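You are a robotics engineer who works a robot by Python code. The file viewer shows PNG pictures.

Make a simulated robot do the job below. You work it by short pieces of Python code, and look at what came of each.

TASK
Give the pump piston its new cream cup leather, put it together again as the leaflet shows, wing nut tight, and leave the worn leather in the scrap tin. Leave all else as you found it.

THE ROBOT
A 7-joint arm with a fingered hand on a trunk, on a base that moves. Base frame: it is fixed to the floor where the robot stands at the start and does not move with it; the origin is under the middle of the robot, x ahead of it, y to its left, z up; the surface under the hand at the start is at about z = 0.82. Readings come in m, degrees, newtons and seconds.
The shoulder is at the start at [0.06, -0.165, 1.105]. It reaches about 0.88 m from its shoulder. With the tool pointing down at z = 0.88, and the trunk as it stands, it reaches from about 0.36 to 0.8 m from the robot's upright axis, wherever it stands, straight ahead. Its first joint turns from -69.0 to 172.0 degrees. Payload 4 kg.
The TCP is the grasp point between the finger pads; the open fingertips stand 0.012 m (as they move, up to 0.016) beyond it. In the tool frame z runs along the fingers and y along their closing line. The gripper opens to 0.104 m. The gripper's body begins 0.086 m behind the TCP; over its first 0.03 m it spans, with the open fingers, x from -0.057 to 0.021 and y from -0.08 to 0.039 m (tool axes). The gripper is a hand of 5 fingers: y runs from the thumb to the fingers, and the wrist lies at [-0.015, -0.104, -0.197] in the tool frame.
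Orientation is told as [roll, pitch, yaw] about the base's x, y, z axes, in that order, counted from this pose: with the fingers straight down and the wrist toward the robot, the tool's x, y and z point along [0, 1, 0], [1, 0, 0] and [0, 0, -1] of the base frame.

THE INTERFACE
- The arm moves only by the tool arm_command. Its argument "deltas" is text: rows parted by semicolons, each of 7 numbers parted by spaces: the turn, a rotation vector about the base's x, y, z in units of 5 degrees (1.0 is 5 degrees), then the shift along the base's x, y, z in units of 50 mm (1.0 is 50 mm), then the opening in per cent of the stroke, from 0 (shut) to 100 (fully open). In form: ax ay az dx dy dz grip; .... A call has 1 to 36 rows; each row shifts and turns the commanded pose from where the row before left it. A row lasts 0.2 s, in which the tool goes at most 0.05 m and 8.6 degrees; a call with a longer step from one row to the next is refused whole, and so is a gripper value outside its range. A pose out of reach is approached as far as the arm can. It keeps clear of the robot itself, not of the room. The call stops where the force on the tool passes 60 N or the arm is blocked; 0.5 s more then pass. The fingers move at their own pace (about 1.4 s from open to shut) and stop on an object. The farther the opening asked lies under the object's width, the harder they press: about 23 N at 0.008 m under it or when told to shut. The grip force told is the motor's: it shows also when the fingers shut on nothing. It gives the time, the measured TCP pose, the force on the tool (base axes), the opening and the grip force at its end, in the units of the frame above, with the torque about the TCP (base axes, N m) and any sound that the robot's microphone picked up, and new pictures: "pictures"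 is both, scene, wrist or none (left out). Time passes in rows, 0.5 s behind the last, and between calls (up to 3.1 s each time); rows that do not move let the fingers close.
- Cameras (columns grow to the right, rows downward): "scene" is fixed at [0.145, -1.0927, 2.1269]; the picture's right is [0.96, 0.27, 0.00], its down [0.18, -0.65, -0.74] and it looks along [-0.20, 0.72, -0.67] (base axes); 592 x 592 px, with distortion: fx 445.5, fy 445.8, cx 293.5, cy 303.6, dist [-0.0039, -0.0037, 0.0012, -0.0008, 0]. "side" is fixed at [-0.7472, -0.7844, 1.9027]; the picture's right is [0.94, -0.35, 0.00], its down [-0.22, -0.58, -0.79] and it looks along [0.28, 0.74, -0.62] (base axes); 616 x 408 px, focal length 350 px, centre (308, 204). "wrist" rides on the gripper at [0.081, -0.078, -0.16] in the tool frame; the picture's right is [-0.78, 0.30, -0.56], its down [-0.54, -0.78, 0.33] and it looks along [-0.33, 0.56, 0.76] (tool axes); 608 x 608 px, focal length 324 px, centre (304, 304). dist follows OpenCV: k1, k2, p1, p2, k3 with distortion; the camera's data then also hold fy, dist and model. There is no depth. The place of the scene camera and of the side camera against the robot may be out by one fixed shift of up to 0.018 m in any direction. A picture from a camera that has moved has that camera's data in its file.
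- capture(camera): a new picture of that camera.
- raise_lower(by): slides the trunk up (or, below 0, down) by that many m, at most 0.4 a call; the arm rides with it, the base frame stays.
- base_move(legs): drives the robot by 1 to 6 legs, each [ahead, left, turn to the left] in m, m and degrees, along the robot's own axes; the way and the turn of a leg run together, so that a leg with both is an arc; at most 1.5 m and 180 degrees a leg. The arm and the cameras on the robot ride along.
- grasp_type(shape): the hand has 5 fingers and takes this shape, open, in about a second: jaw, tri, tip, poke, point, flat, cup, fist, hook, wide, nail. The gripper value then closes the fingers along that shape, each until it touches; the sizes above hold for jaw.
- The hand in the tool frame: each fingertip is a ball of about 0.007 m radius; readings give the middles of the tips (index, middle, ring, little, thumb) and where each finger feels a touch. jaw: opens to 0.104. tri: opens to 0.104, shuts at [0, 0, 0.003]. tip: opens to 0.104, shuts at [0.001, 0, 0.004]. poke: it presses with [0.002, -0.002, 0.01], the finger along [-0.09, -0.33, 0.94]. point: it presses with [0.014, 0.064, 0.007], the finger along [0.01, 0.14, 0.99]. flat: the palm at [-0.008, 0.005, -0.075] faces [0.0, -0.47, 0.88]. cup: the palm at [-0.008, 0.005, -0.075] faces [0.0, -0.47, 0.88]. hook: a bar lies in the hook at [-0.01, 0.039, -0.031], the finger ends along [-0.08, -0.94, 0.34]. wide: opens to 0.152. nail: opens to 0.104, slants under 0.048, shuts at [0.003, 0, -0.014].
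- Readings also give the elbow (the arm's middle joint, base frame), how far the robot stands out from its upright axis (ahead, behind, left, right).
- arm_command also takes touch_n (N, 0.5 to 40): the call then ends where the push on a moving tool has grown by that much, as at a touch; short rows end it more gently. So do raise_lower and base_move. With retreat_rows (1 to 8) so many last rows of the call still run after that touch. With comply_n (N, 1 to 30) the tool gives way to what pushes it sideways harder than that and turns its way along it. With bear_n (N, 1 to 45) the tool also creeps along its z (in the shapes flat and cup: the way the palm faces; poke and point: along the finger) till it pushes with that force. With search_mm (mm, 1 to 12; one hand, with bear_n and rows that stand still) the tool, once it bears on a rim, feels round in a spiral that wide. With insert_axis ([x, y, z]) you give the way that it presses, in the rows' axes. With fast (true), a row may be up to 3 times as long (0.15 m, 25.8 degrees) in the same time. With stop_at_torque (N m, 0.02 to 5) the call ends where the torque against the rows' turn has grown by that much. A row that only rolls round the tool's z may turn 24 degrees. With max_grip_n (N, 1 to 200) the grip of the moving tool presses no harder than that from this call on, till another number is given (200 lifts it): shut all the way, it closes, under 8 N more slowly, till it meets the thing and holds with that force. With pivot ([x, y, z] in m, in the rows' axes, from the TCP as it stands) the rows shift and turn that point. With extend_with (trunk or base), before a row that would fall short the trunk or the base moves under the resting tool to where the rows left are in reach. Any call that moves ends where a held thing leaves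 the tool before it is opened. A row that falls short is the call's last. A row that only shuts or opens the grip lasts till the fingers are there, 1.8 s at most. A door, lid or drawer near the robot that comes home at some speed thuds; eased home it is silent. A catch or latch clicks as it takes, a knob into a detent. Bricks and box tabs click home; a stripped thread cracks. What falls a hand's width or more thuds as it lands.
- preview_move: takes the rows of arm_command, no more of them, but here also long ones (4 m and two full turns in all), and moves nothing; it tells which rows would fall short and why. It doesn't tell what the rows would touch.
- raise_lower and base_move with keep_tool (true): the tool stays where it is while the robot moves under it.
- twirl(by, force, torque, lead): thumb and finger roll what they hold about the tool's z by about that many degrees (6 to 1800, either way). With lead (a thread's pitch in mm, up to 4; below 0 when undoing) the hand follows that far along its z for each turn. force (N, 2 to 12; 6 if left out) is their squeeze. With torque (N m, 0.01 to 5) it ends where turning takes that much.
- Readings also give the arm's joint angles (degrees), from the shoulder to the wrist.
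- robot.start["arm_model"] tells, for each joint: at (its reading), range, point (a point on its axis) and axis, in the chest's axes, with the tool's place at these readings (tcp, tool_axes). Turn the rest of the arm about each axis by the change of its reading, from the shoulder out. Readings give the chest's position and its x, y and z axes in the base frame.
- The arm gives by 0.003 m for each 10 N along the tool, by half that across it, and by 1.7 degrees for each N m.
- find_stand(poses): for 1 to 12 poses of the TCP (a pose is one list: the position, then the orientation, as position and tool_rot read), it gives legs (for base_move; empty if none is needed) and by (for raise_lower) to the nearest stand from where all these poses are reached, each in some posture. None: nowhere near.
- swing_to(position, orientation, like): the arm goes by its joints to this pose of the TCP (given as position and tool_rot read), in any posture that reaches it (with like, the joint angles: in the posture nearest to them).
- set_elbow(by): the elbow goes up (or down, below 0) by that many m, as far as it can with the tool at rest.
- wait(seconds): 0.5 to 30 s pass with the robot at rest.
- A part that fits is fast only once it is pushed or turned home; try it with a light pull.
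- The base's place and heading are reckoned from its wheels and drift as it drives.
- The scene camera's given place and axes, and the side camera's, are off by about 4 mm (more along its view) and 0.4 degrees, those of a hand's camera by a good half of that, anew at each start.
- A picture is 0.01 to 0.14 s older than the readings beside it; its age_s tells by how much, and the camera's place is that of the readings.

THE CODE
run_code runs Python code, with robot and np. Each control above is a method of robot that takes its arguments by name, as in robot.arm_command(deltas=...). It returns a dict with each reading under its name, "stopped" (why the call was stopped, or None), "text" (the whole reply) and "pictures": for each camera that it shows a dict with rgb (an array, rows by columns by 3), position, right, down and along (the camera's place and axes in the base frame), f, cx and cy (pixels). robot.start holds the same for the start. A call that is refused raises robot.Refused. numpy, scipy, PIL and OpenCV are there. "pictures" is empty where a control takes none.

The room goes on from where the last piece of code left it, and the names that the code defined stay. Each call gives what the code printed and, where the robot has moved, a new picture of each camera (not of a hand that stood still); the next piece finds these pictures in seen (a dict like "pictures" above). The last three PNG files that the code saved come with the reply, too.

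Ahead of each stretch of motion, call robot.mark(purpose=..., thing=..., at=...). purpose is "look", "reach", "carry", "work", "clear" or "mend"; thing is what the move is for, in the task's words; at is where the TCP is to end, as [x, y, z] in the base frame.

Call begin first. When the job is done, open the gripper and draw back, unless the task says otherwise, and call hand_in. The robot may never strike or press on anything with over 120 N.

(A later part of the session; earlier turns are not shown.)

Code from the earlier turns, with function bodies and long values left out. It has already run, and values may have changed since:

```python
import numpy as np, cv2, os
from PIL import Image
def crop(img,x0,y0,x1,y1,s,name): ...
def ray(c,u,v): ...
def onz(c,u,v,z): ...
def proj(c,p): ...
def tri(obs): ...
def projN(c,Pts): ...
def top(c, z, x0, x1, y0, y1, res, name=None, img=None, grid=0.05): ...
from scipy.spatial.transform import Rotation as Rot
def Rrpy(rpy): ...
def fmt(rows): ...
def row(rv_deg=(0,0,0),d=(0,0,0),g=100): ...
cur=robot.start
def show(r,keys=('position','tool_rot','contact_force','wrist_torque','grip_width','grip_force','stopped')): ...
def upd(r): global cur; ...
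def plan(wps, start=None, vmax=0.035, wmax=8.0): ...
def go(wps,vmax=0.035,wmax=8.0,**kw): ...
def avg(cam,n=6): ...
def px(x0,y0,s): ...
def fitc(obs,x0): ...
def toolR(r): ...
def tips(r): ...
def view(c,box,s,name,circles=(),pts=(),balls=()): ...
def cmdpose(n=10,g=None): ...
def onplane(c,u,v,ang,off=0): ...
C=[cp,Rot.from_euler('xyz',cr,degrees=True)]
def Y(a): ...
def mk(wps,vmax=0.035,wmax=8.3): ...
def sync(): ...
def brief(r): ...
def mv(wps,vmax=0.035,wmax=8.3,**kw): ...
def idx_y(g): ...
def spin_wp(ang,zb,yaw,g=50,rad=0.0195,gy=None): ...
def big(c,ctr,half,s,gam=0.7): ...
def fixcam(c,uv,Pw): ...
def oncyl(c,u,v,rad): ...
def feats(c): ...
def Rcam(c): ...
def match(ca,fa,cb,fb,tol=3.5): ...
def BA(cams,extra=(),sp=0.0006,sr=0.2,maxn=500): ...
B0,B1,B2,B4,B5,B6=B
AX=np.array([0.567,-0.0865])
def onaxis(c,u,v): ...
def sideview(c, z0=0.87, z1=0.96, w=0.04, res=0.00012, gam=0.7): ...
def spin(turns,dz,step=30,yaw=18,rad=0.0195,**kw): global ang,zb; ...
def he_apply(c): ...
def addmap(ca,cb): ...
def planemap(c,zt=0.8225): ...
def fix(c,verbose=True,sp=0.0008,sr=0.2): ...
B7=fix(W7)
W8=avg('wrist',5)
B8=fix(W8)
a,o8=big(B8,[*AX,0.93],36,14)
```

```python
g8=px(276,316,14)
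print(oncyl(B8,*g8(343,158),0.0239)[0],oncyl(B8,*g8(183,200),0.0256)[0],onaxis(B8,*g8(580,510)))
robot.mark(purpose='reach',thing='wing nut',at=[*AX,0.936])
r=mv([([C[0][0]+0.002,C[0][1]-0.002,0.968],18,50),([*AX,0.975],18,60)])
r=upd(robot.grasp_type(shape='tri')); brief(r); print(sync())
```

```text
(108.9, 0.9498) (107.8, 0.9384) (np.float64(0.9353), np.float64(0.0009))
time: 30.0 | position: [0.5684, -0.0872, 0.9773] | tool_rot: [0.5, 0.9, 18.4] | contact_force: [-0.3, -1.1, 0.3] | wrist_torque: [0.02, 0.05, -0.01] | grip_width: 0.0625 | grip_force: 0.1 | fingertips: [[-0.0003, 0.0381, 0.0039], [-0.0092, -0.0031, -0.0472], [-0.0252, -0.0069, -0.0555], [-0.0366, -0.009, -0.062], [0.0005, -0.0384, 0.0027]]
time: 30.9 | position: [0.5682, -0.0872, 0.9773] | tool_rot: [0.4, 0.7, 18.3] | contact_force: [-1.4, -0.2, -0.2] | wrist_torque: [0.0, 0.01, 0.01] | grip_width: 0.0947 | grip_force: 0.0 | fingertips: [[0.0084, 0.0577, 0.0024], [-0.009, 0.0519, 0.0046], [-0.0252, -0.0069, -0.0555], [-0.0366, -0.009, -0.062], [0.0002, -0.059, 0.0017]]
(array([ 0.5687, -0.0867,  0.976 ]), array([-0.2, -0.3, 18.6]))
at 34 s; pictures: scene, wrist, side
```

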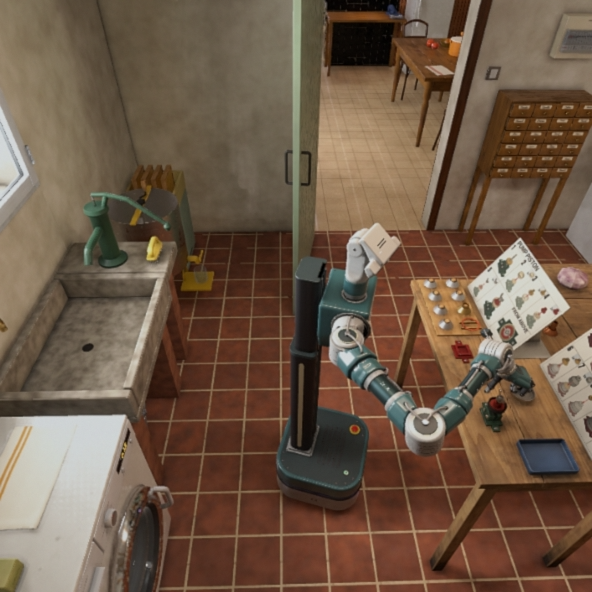

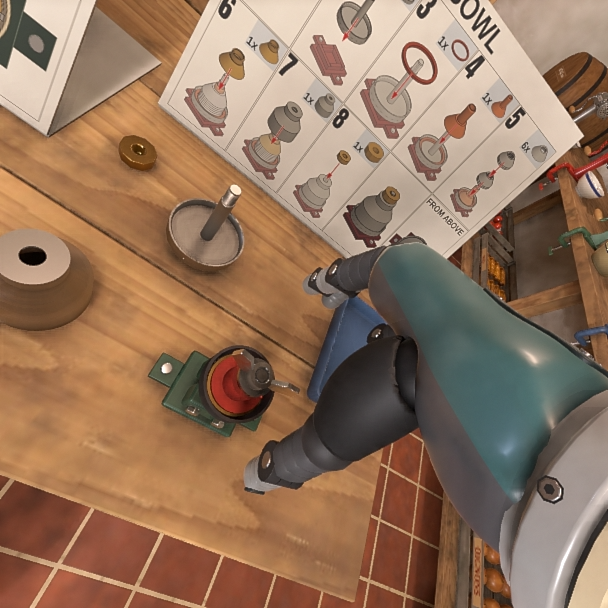

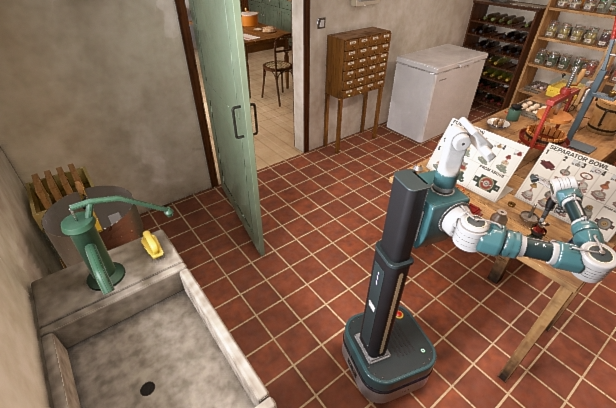

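```python
C[0]=np.array([0.5682,-0.0872,0.9768]); C[1]=Rot.from_euler('xyz',[0.4,0.65,18.3],degrees=True)
r=mv([([*AX,0.960],15,30,3),([*AX,0.9362],14,28,3)],max_grip_n=8)
W9=avg('wrist',3); t=tips(cur)
view(he_apply(W9),(230,300,360,430),8,'a.png',circles=[(*AX,0.926,0.013),(*AX,0.9357,0.008)],balls=[(t[0],0.007),(t[1],0.007),(t[4],0.007)])
```

```text
time: 37.6 | position: [0.5656, -0.0866, 0.9355] | tool_rot: [0.2, 0.2, 14.1] | contact_force: [0.0, 0.1, 0.0] | wrist_torque: [-0.01, 0.05, 0.02] | grip_width: 0.032 | grip_force: 1.4 | fingertips: [[0.009, 0.0224, 0.0039], [-0.0085, 0.0234, 0.0045], [-0.0247, -0.0078, -0.0554], [-0.0366, -0.009, -0.062], [0.0003, -0.0247, 0.0028]]
at 38 s; pictures: scene, wrist, side, a.png
```

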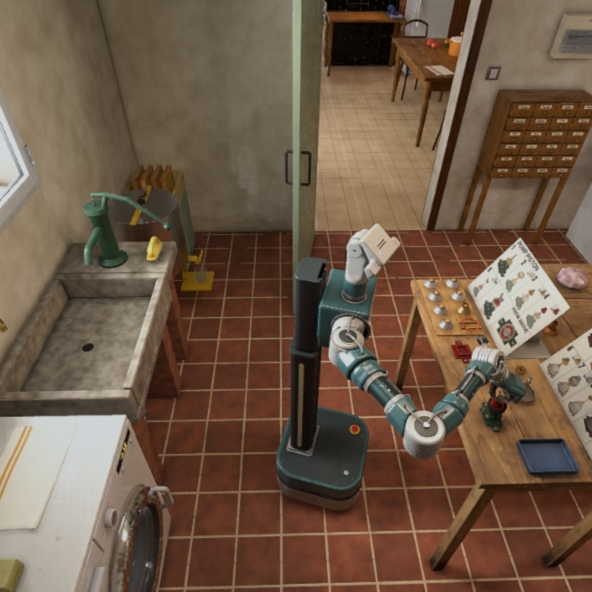

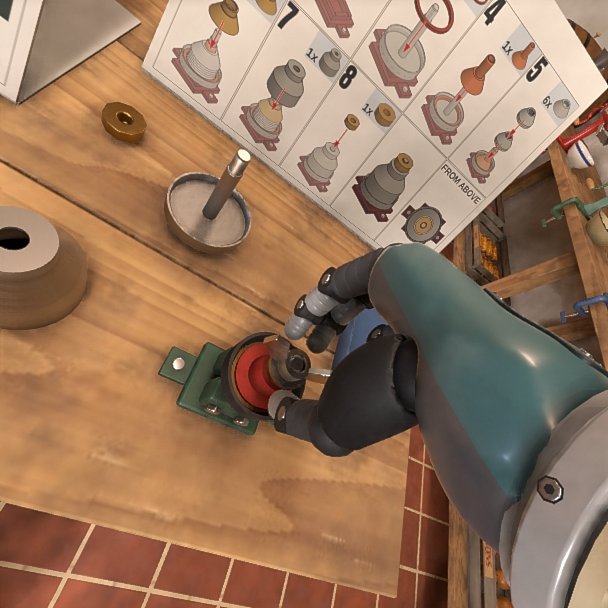

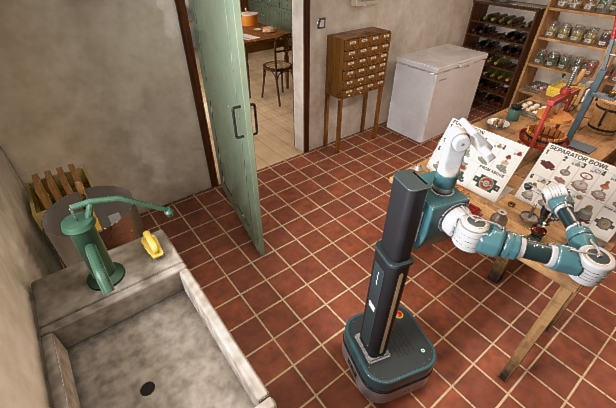

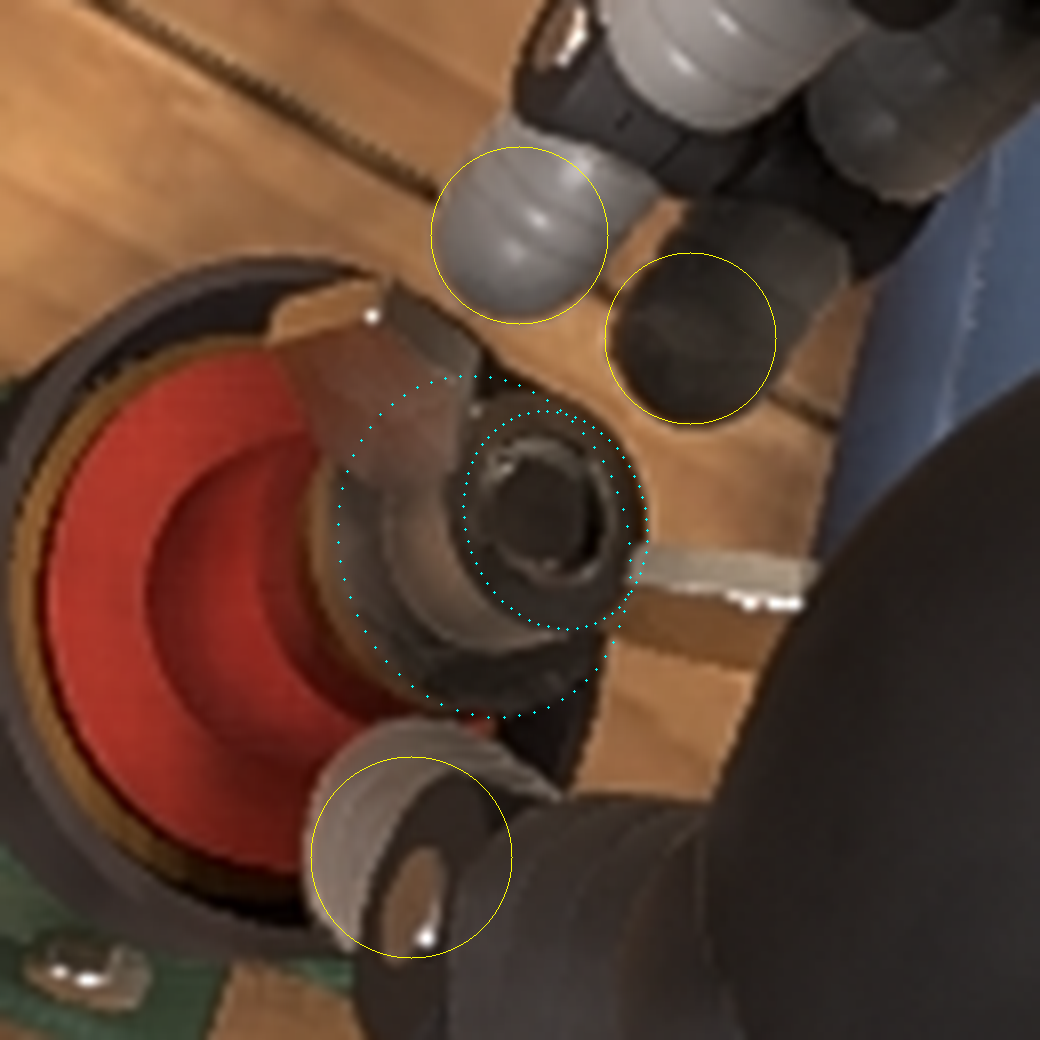

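```python
r=mv([(C[0],C[1],0)],max_grip_n=8)
W10=avg('wrist',3); t=tips(cur)
view(he_apply(W10),(230,300,360,430),8,'a.png',circles=[(*AX,0.926,0.013),(*AX,0.9357,0.008)],balls=[(t[0],0.007),(t[1],0.007),(t[4],0.007)])
```

```text
time: 38.9 | position: [0.5665, -0.0874, 0.9369] | tool_rot: [0.2, 0.1, 14.0] | contact_force: [2.0, -0.6, 2.4] | mean force: [0.39, -0.08, 0.76] | wrist_torque: [0.02, -0.06, -0.01] | grip_width: 0.0108 | grip_force: 8.2 | fingertips: [[0.0087, 0.0121, 0.0043], [-0.0087, 0.015, 0.005], [-0.0258, -0.0075, -0.057], [-0.0363, -0.0081, -0.0626], [-0.0002, -0.0137, 0.0024]] | touch: [[0.0072, 0.0091, 0.0068], [-0.0051, 0.0121, 0.012], -, -, [0.0006, -0.0096, 0.0045]]
at 39 s; pictures: scene, wrist, side, a.png
```

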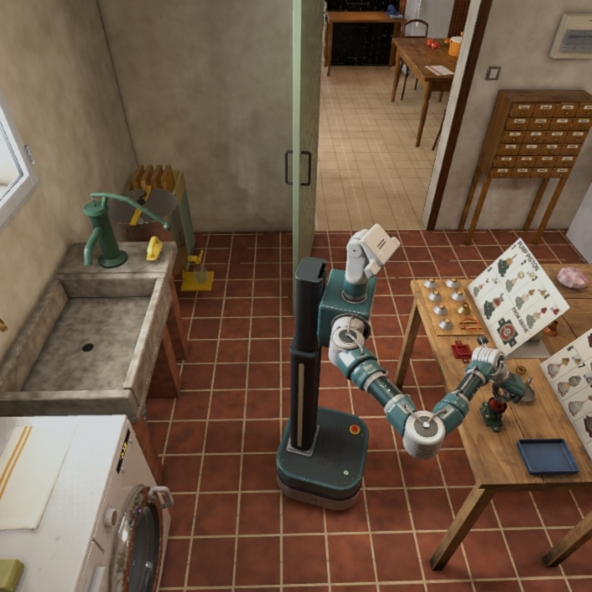

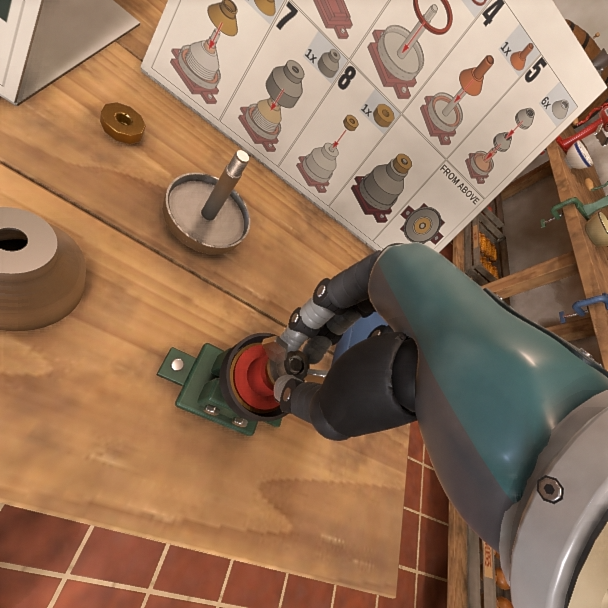

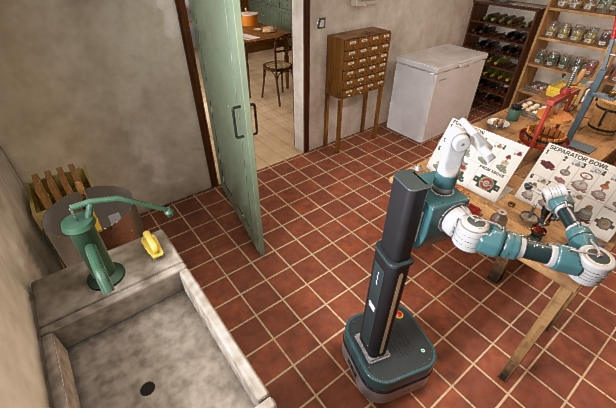

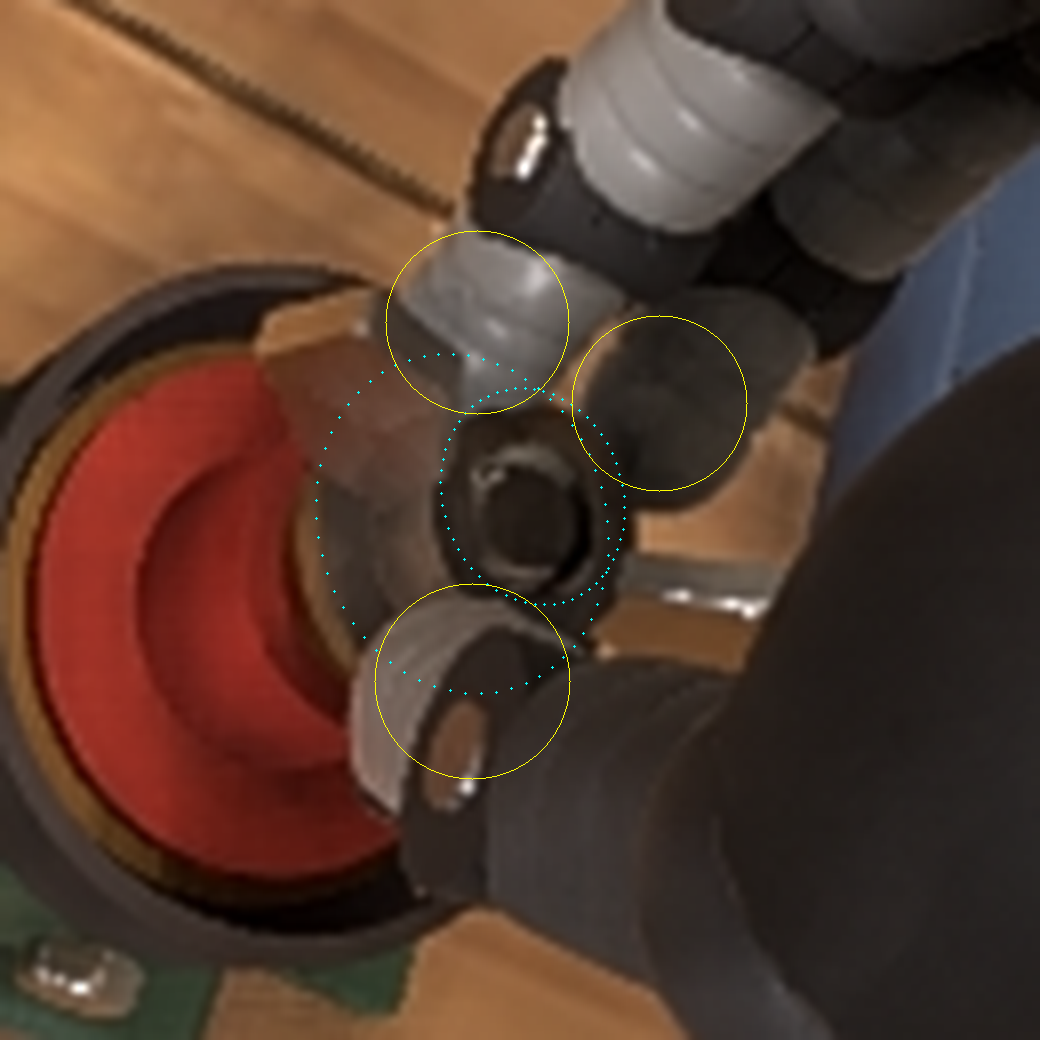

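```python
NUT=np.array([0.590,-0.268])
robot.mark(purpose='carry',thing='wing nut',at=[*NUT,0.838])
r=mv([(C[0]+[0,0,0.024],C[1],0,5)],touch_n=5)
W11=avg('wrist',3); t=tips(cur)
view(he_apply(W11),(210,300,360,450),7,'a.png',circles=[(*AX,0.934,0.004)])
```

```text
time: 40.3 | position: [0.565, -0.0851, 0.961] | tool_rot: [0.2, 0.2, 14.1] | contact_force: [0.5, -0.6, 0.6] | wrist_torque: [-0.01, 0.01, 0.04] | grip_width: 0.011 | grip_force: 7.5 | fingertips: [[0.0087, 0.0121, 0.0043], [-0.0086, 0.0145, 0.0049], [-0.0253, -0.0044, -0.0658], [-0.0373, -0.0064, -0.0711], [-0.0002, -0.0137, 0.0024]] | touch: [[0.0061, 0.0085, 0.0037], [-0.0047, 0.0121, 0.0123], -, -, [0.0018, -0.0086, 0.004]]
at 40 s; pictures: scene, wrist, side, a.png
```

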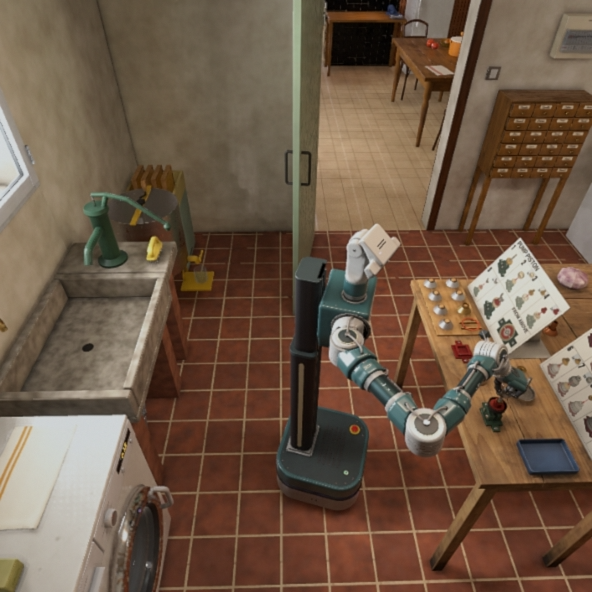

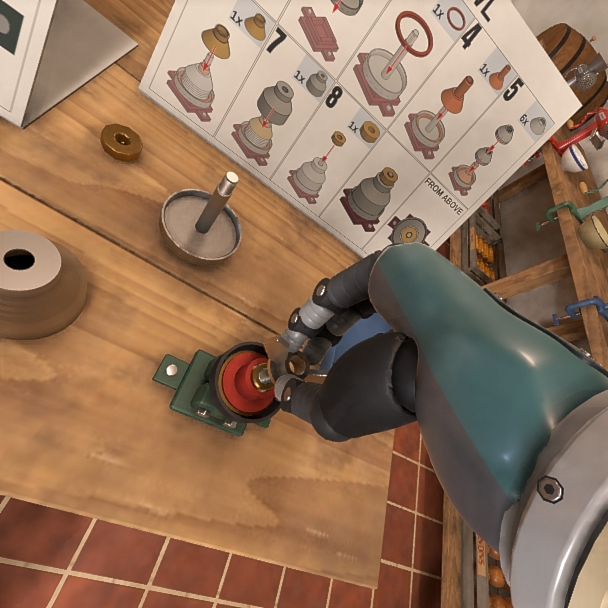

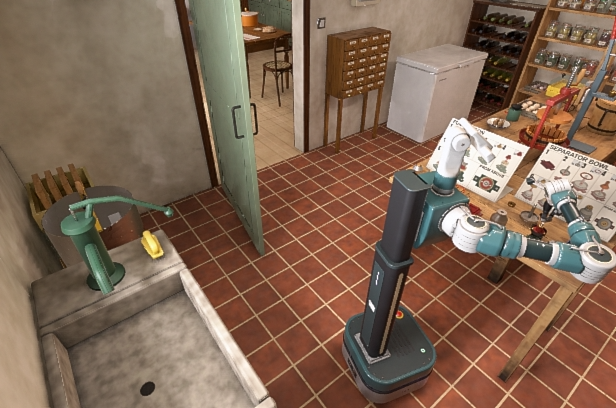

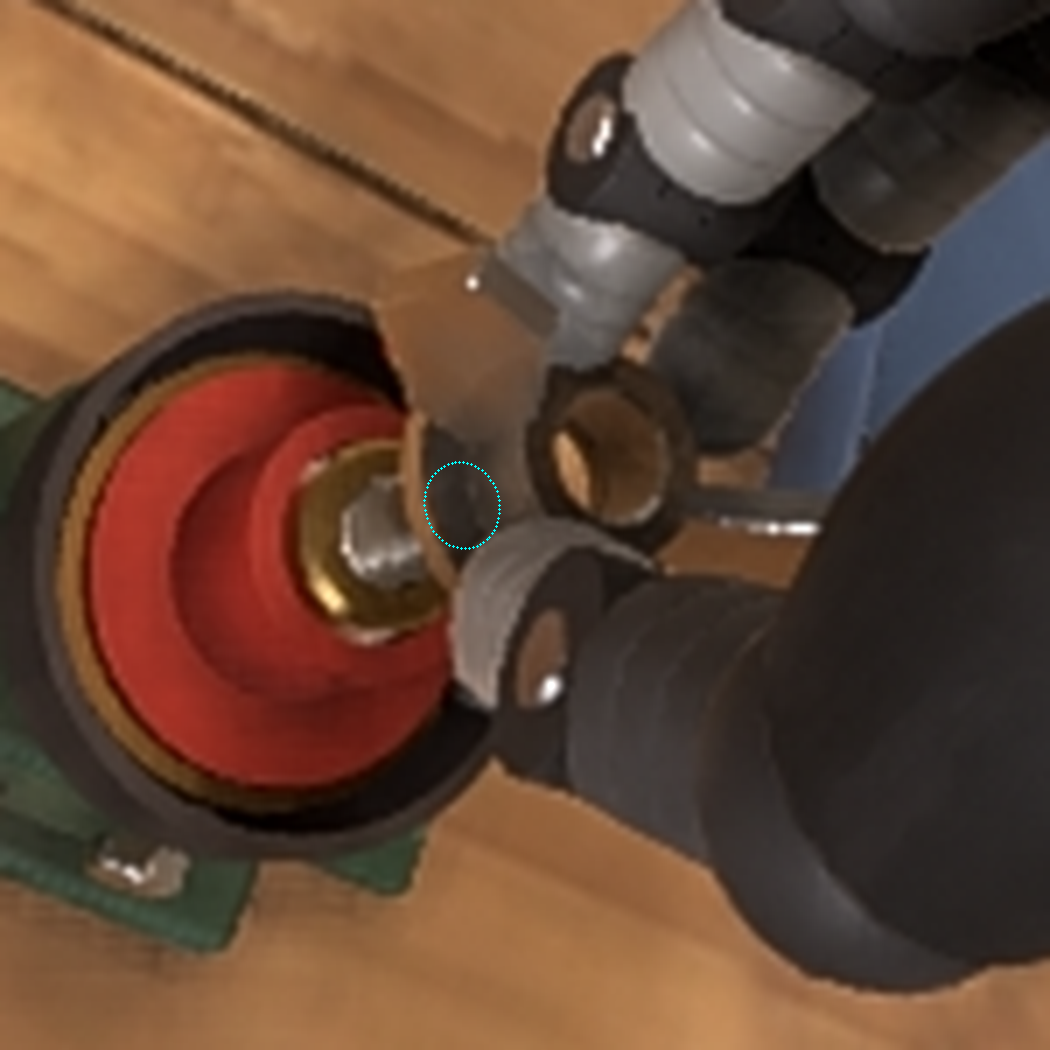

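```python
r=mv([([0.572,-0.135,0.958],14,0,2),([0.586,-0.24,0.90],15,0,3),([*NUT,0.862],15,0,2),([*NUT,0.846],15,0,1)])
r=mv([([*NUT,0.834],15,0,4)],touch_n=2)
```

```text
time: 42.4 | position: [0.5885, -0.2645, 0.8449] | tool_rot: [0.0, 0.2, 14.9] | contact_force: [-0.6, -0.6, -0.3] | wrist_torque: [-0.02, 0.05, 0.01] | grip_width: 0.0112 | grip_force: 7.9 | fingertips: [[0.0087, 0.0121, 0.0043], [-0.0086, 0.0145, 0.0049], [-0.0255, -0.0035, -0.0663], [-0.0363, -0.0056, -0.0712], [0.0002, -0.0143, 0.0027]] | touch: [[0.0072, 0.0079, 0.0044], [-0.0055, 0.0111, 0.0124], -, -, [0.0006, -0.009, 0.0046]]
time: 43.6 | position: [0.5886, -0.2665, 0.8356] | tool_rot: [0.0, 0.1, 14.9] | contact_force: [-0.2, 0.1, -0.2] | wrist_torque: [-0.02, 0.01, 0.02] | grip_width: 0.0099 | grip_force: 8.0 | fingertips: [[0.0087, 0.0121, 0.0043], [-0.0086, 0.0145, 0.0049], [-0.0255, -0.0035, -0.0663], [-0.0363, -0.0056, -0.0712], [-0.0003, -0.0143, 0.0028]] | touch: [[0.0069, 0.0071, 0.0048], [-0.0042, 0.0118, 0.0116], -, -, [0.0007, -0.0083, 0.0045]]
at 44 s; pictures: scene, wrist, side
```

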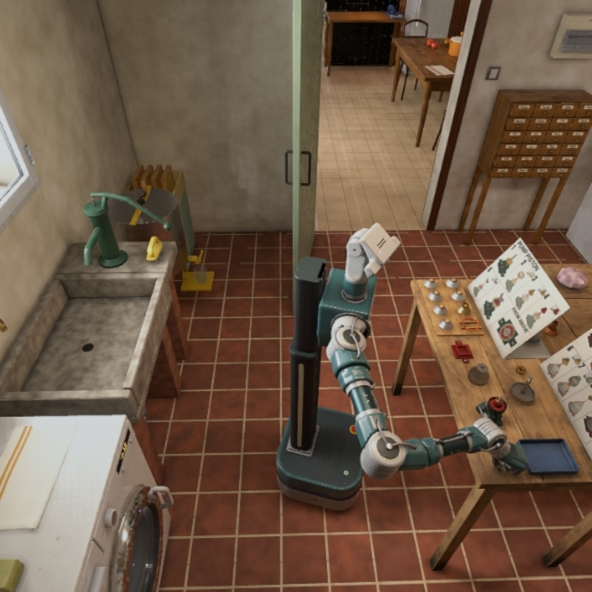

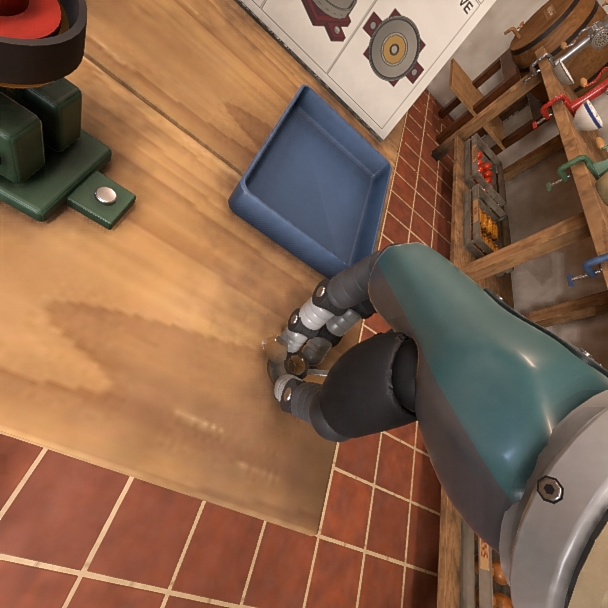

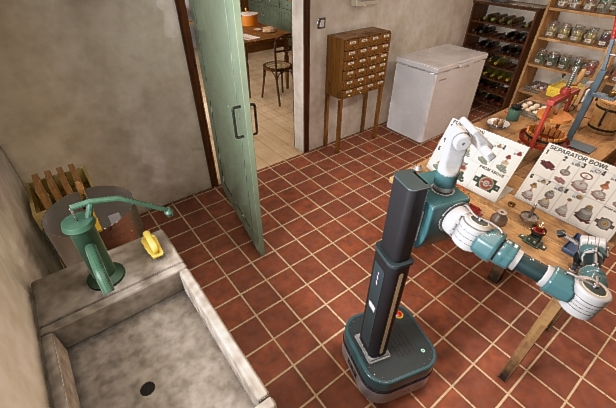

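```python
r=mv([([*NUT,0.829],15,0,4)],touch_n=2)
```

```text
time: 44.6 | position: [0.589, -0.2662, 0.8351] | tool_rot: [0.0, 0.1, 14.9] | contact_force: [-0.2, 0.1, 0.5] | wrist_torque: [-0.03, -0.04, -0.02] | grip_width: 0.0098 | grip_force: 7.9 | fingertips: [[0.0094, 0.0113, 0.0037], [-0.0084, 0.0131, 0.0047], [-0.0255, -0.0035, -0.0663], [-0.0363, -0.0056, -0.0712], [-0.0003, -0.0143, 0.0028]] | touch: [[0.0068, 0.0074, 0.0052], [-0.005, 0.0107, 0.0116], -, -, [0.0017, -0.0088, 0.0039]] | stopped in row 3: the force on the tool changed by as much as was asked; the commanded pose now lies on the row's line, as far along as the tool got
sync (array([ 0.5888, -0.268 ,  0.833 ]), array([-0. ,  0.3, 14.6]))
at 45 s; pictures: scene, wrist, side
```

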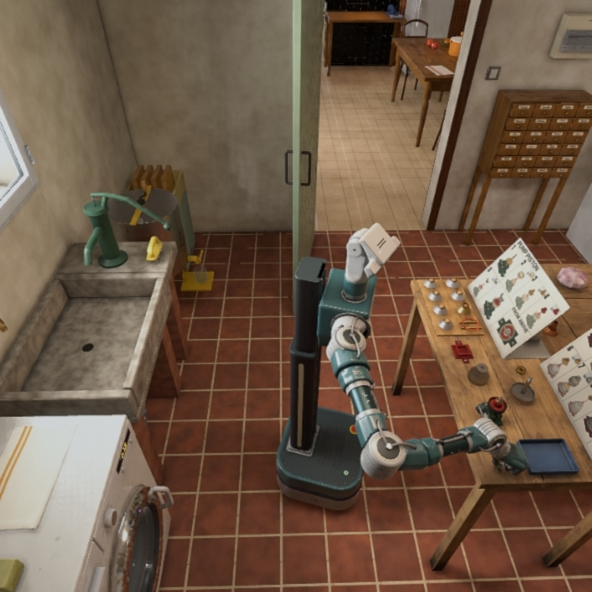

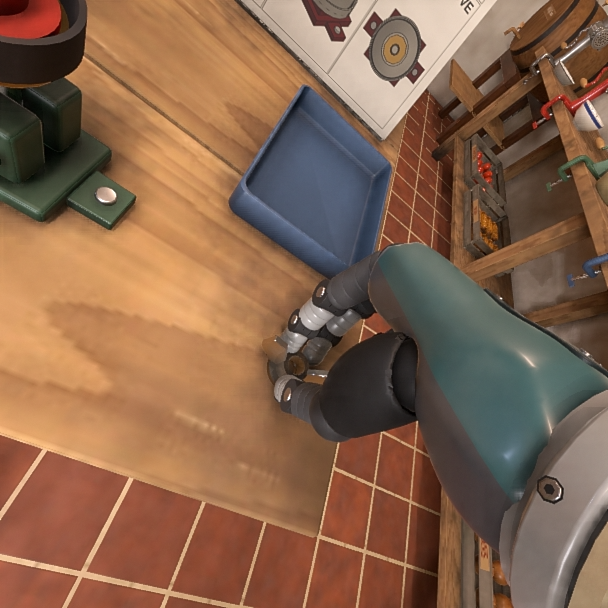

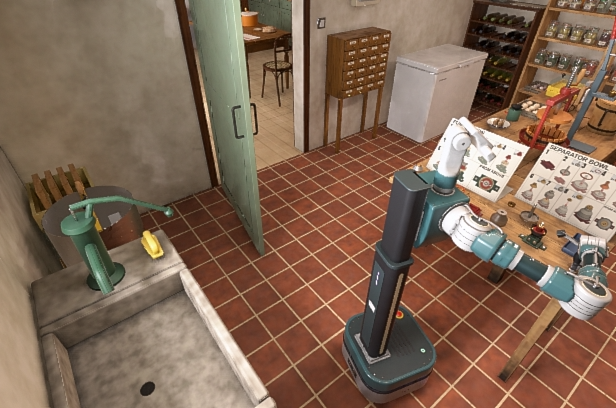

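```python
NUTG=np.array([0.589,-0.2665,0.8353])
C[1]=Y(15)
robot.mark(purpose='clear',thing='wing nut',at=[0.589,-0.268,0.875])
r=mv([(C[0]+[0,0,0.0005],15,30),(C[0]+[0,0,0.012],15,30),([0.589,-0.266,0.875],15,36)],pictures='wrist')
W12=r['pictures']['wrist']
robot.mark(purpose='reach',thing='red valve',at=[*AX,0.9135])
r=mv([([0.582,-0.21,0.925],15,42,2),([0.571,-0.125,0.955],15,42,3),([*AX,0.950],15,42,2),([*AX,0.925],15,41,2),([*AX,0.9135],15,40,2)])
W13=avg('wrist',3); t=tips(cur)
view(he_apply(W13),(230,300,360,430),8,'a.png',circles=[(*AX,0.9165,0.014),(*AX,0.895,0.0222),(*AX,0.934,0.004)],balls=[(t[0],0.007),(t[1],0.007),(t[4],0.007)])
crop(W12['rgb'],200,300,360,460,6,'b.png')
```

```text
time: 46.6 | position: [0.5872, -0.2663, 0.8756] | tool_rot: [-0.1, 0.1, 14.9] | contact_force: [0.8, 0.6, 0.5] | wrist_torque: [-0.01, 0.01, -0.05] | grip_width: 0.0364 | grip_force: 0.1 | fingertips: [[0.0084, 0.0262, 0.0045], [-0.0095, 0.0246, 0.0042], [-0.0245, -0.0071, -0.0564], [-0.0357, -0.0086, -0.0615], [-0.001, -0.0263, 0.0029]]
time: 49.4 | position: [0.5684, -0.0868, 0.9128] | tool_rot: [0.0, 0.2, 14.9] | contact_force: [-0.3, 0.0, 0.4] | wrist_torque: [0.02, 0.03, 0.0] | grip_width: 0.042 | grip_force: 0.0 | fingertips: [[0.0073, 0.0277, 0.0046], [-0.0094, 0.0283, 0.0043], [-0.025, -0.0064, -0.0555], [-0.0357, -0.0086, -0.0615], [0.0005, -0.0292, 0.0023]]
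at 49 s; pictures: scene, wrist, side, a.png, b.png
```

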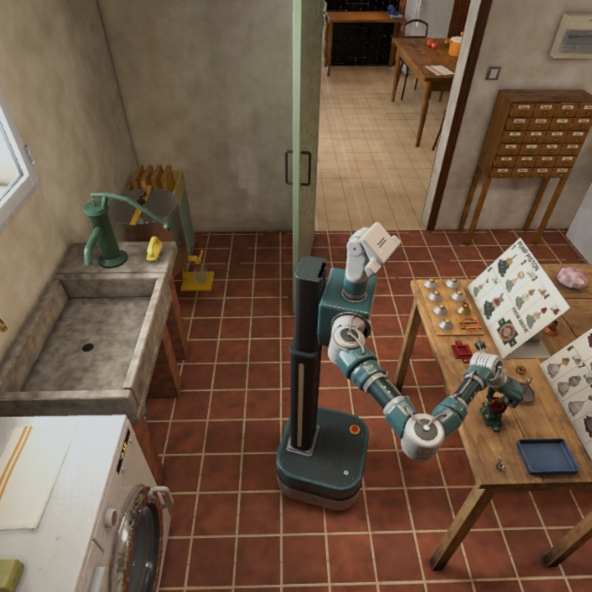

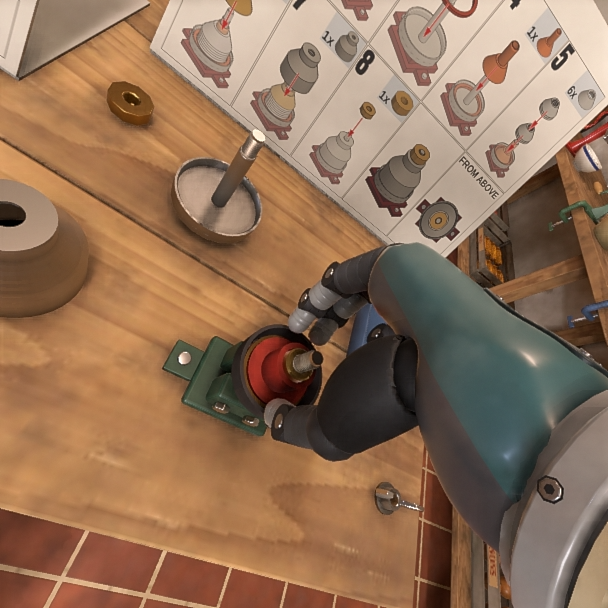

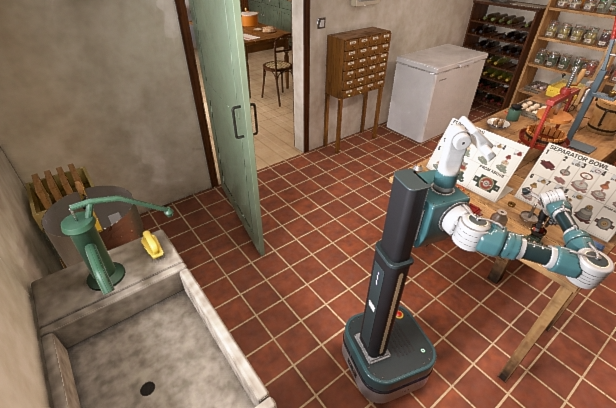

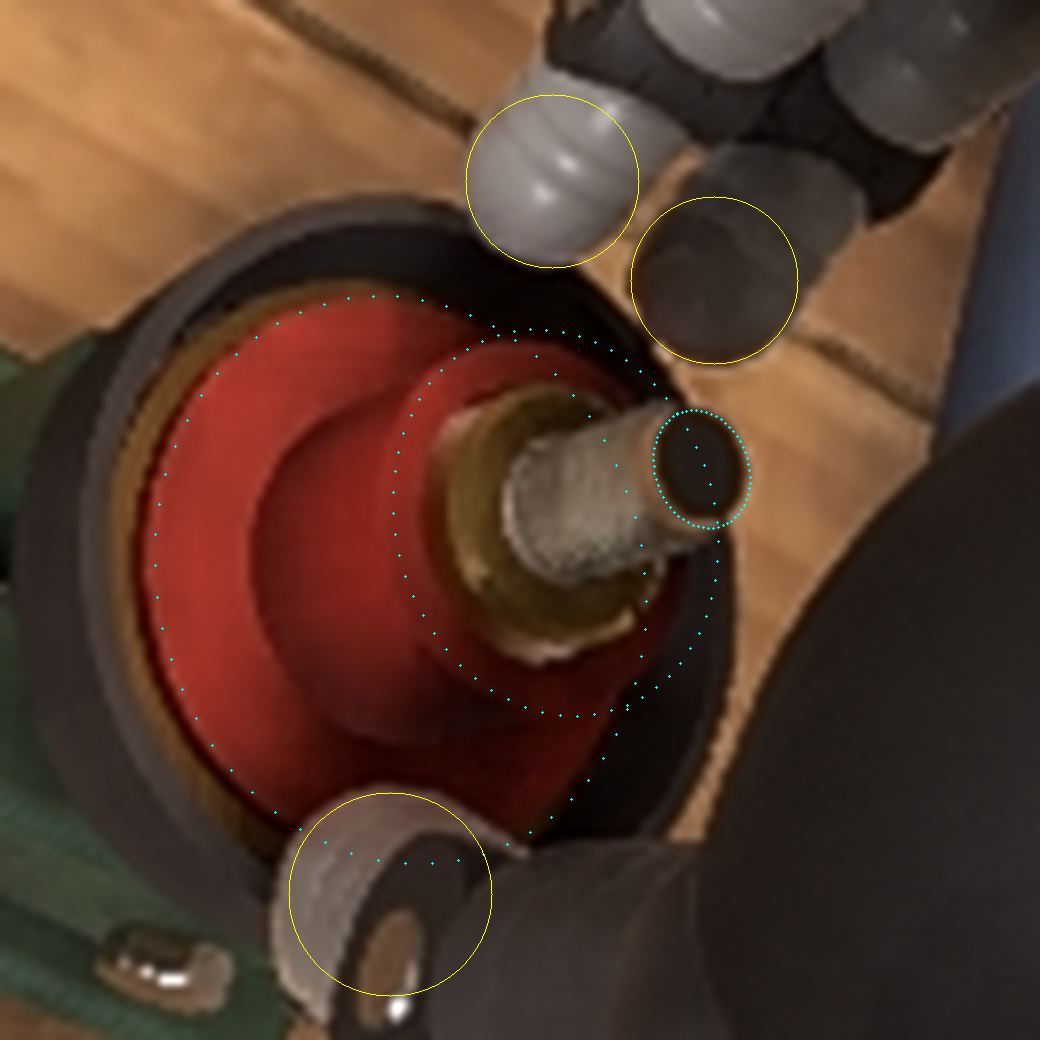

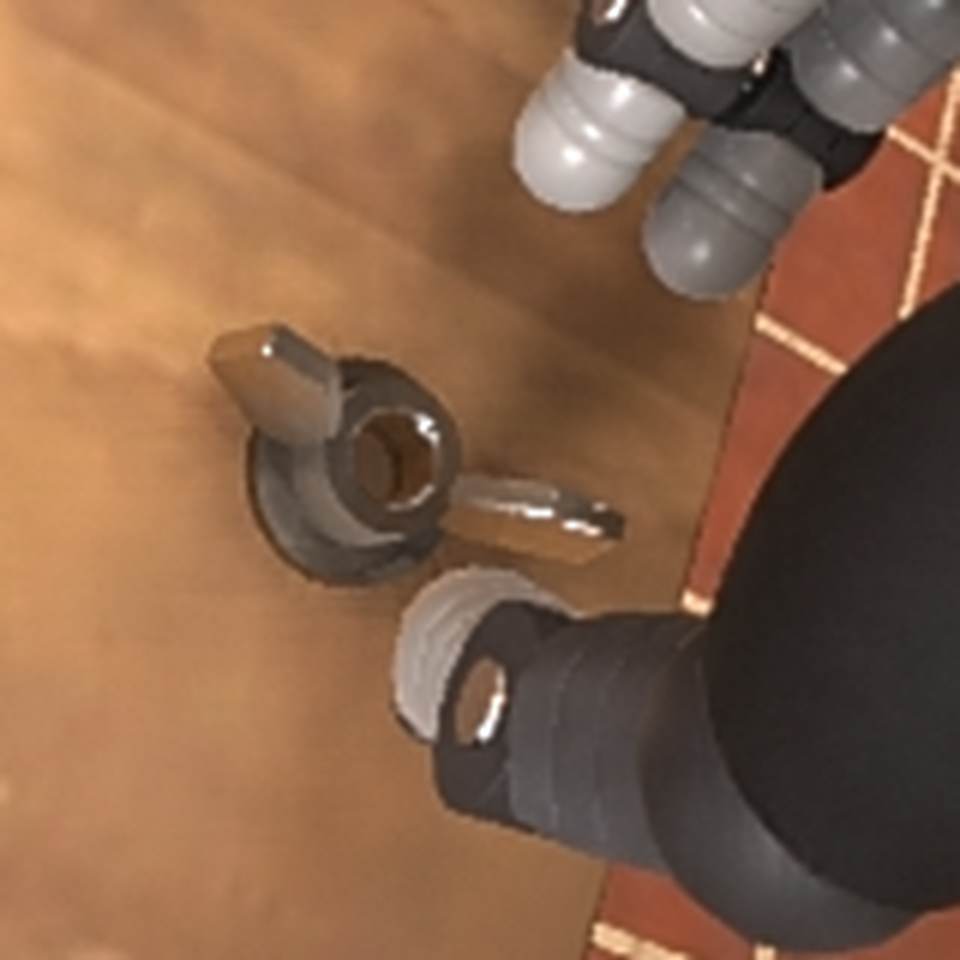

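```python
r=mv([([*AX,0.913],15,0)] if False else [(C[0],C[1],0)],max_grip_n=8)
W14=avg('wrist',3); R14=r
RED=np.array([0.555,-0.222])
robot.mark(purpose='carry',thing='red valve',at=[*RED,0.842])
r=mv([(C[0]+[0,0,0.052],C[1],0,8)],touch_n=5)
W15=avg('wrist',3)
a=W14['rgb'][300:440,220:360]; b=W15['rgb'][300:440,220:360]
Image.fromarray(np.hstack([a,b])).resize((1680,840),Image.LANCZOS).save('a.png')
```

```text
time: 51.1 | position: [0.5671, -0.0863, 0.9149] | tool_rot: [0.0, 0.1, 14.9] | contact_force: [-0.2, 0.6, 0.2] | mean force: [-0.07, -0.2, 0.21] | wrist_torque: [-0.01, 0.03, -0.02] | grip_width: 0.0207 | grip_force: 6.1 | fingertips: [[0.0094, 0.0186, 0.0044], [-0.009, 0.0167, 0.0044], [-0.025, -0.0077, -0.0594], [-0.0356, -0.0085, -0.0656], [0.0, -0.0183, 0.0037]] | touch: [[0.0068, 0.013, 0.0034], [-0.0057, 0.0134, 0.0044], -, -, [-0.0001, -0.0113, 0.0034]]
time: 53.6 | position: [0.5676, -0.0855, 0.9667] | tool_rot: [0.0, 0.1, 14.9] | contact_force: [0.0, 0.6, 0.0] | wrist_torque: [0.02, 0.03, 0.01] | grip_width: 0.0209 | grip_force: 5.5 | fingertips: [[0.0094, 0.0186, 0.0044], [-0.009, 0.0167, 0.0044], [-0.0263, -0.0046, -0.0658], [-0.0372, -0.0068, -0.071], [0.0009, -0.0176, 0.0027]] | touch: [[0.0078, 0.0131, 0.0047], [-0.0047, 0.0136, 0.004], -, -, [-0.0006, -0.0123, 0.0025]]
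at 54 s; pictures: scene, wrist, side, a.png
```

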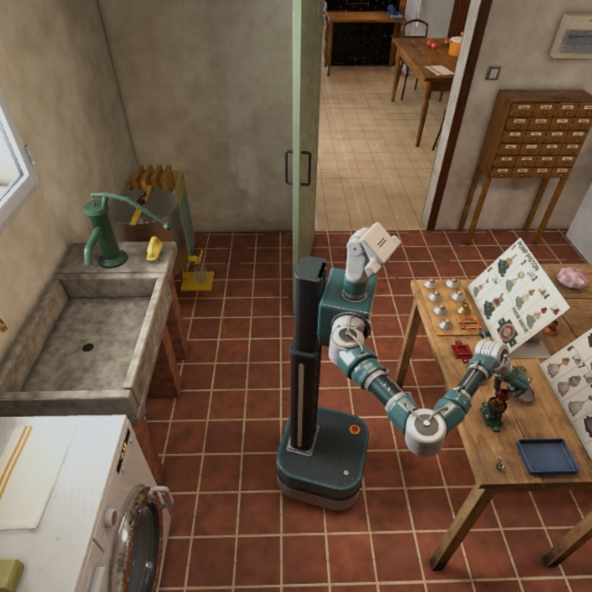

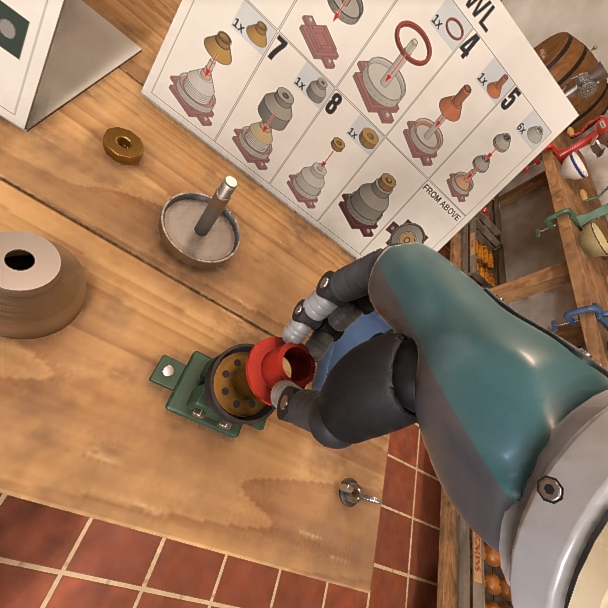

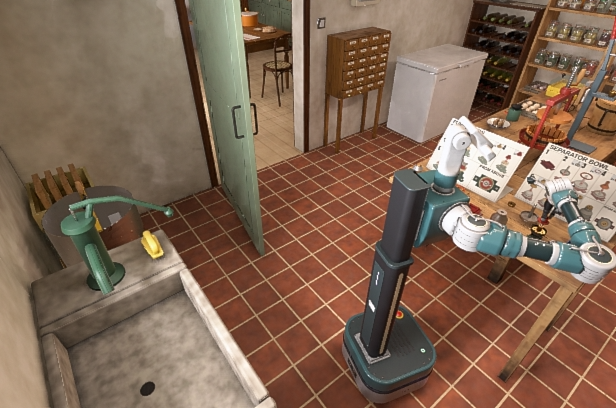

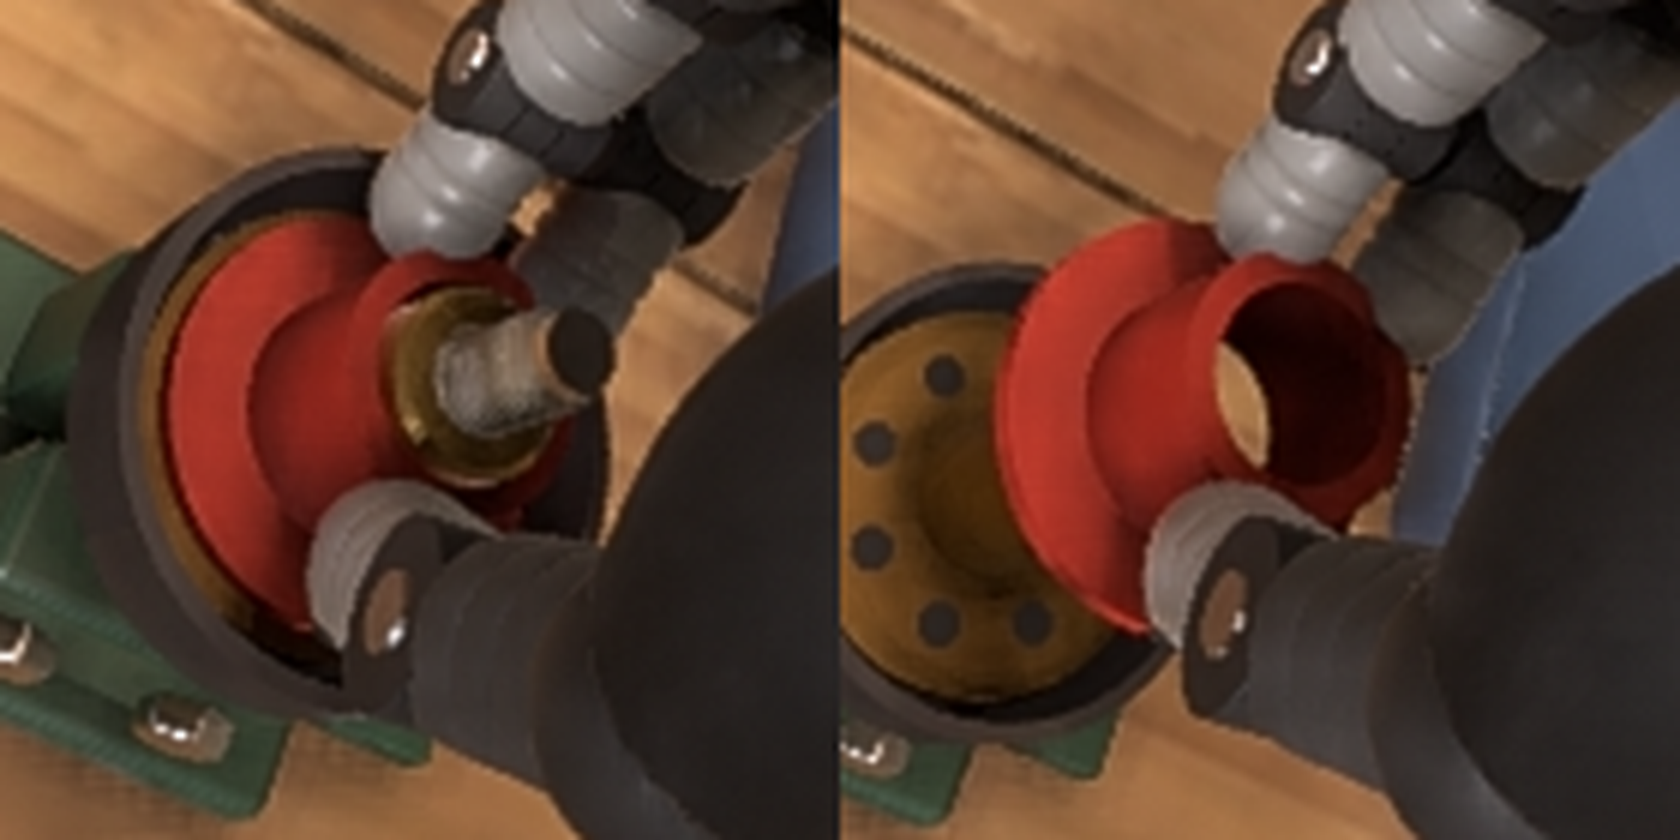

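```python
RED=np.array([0.556,-0.223])
r=mv([([0.565,-0.135,0.964],15,0,2),([0.558,-0.205,0.915],15,0,3),([*RED,0.875],15,0,2),([*RED,0.851],15,0,2)])
r=mv([([*RED,0.835],15,0,6)],touch_n=2)
```

```text
time: 55.9 | position: [0.5532, -0.2216, 0.8501] | tool_rot: [0.0, 0.1, 14.9] | contact_force: [-0.1, 0.1, 0.1] | wrist_torque: [0.01, 0.01, 0.02] | grip_width: 0.0209 | grip_force: 6.1 | fingertips: [[0.0094, 0.0186, 0.0044], [-0.009, 0.0167, 0.0044], [-0.0263, -0.0046, -0.0658], [-0.0372, -0.0068, -0.071], [0.0009, -0.0176, 0.0027]] | touch: [[0.0075, 0.0121, 0.0041], [-0.0044, 0.0126, 0.004], -, -, [-0.0003, -0.0126, 0.0035]]
time: 57.4 | position: [0.5561, -0.2226, 0.8436] | tool_rot: [0.0, 0.1, 14.9] | contact_force: [0.0, -0.4, 1.2] | wrist_torque: [0.0, -0.05, -0.02] | grip_width: 0.02 | grip_force: 6.7 | fingertips: [[0.0076, 0.0187, 0.0042], [-0.009, 0.0167, 0.0044], [-0.0263, -0.0046, -0.0658], [-0.0372, -0.0068, -0.071], [-0.0001, -0.0184, 0.0028]] | touch: [[0.0071, 0.0128, 0.0041], [-0.0062, 0.0126, 0.0043], -, -, [-0.0004, -0.0115, 0.0033]] | stopped in row 5: the force on the tool changed by as much as was asked; the commanded pose now lies on the row's line, as far along as the tool got
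sync (array([ 0.5561, -0.2226,  0.8431]), array([-0.2,  0.1, 15.9]))
at 57 s; pictures: scene, wrist, side
```

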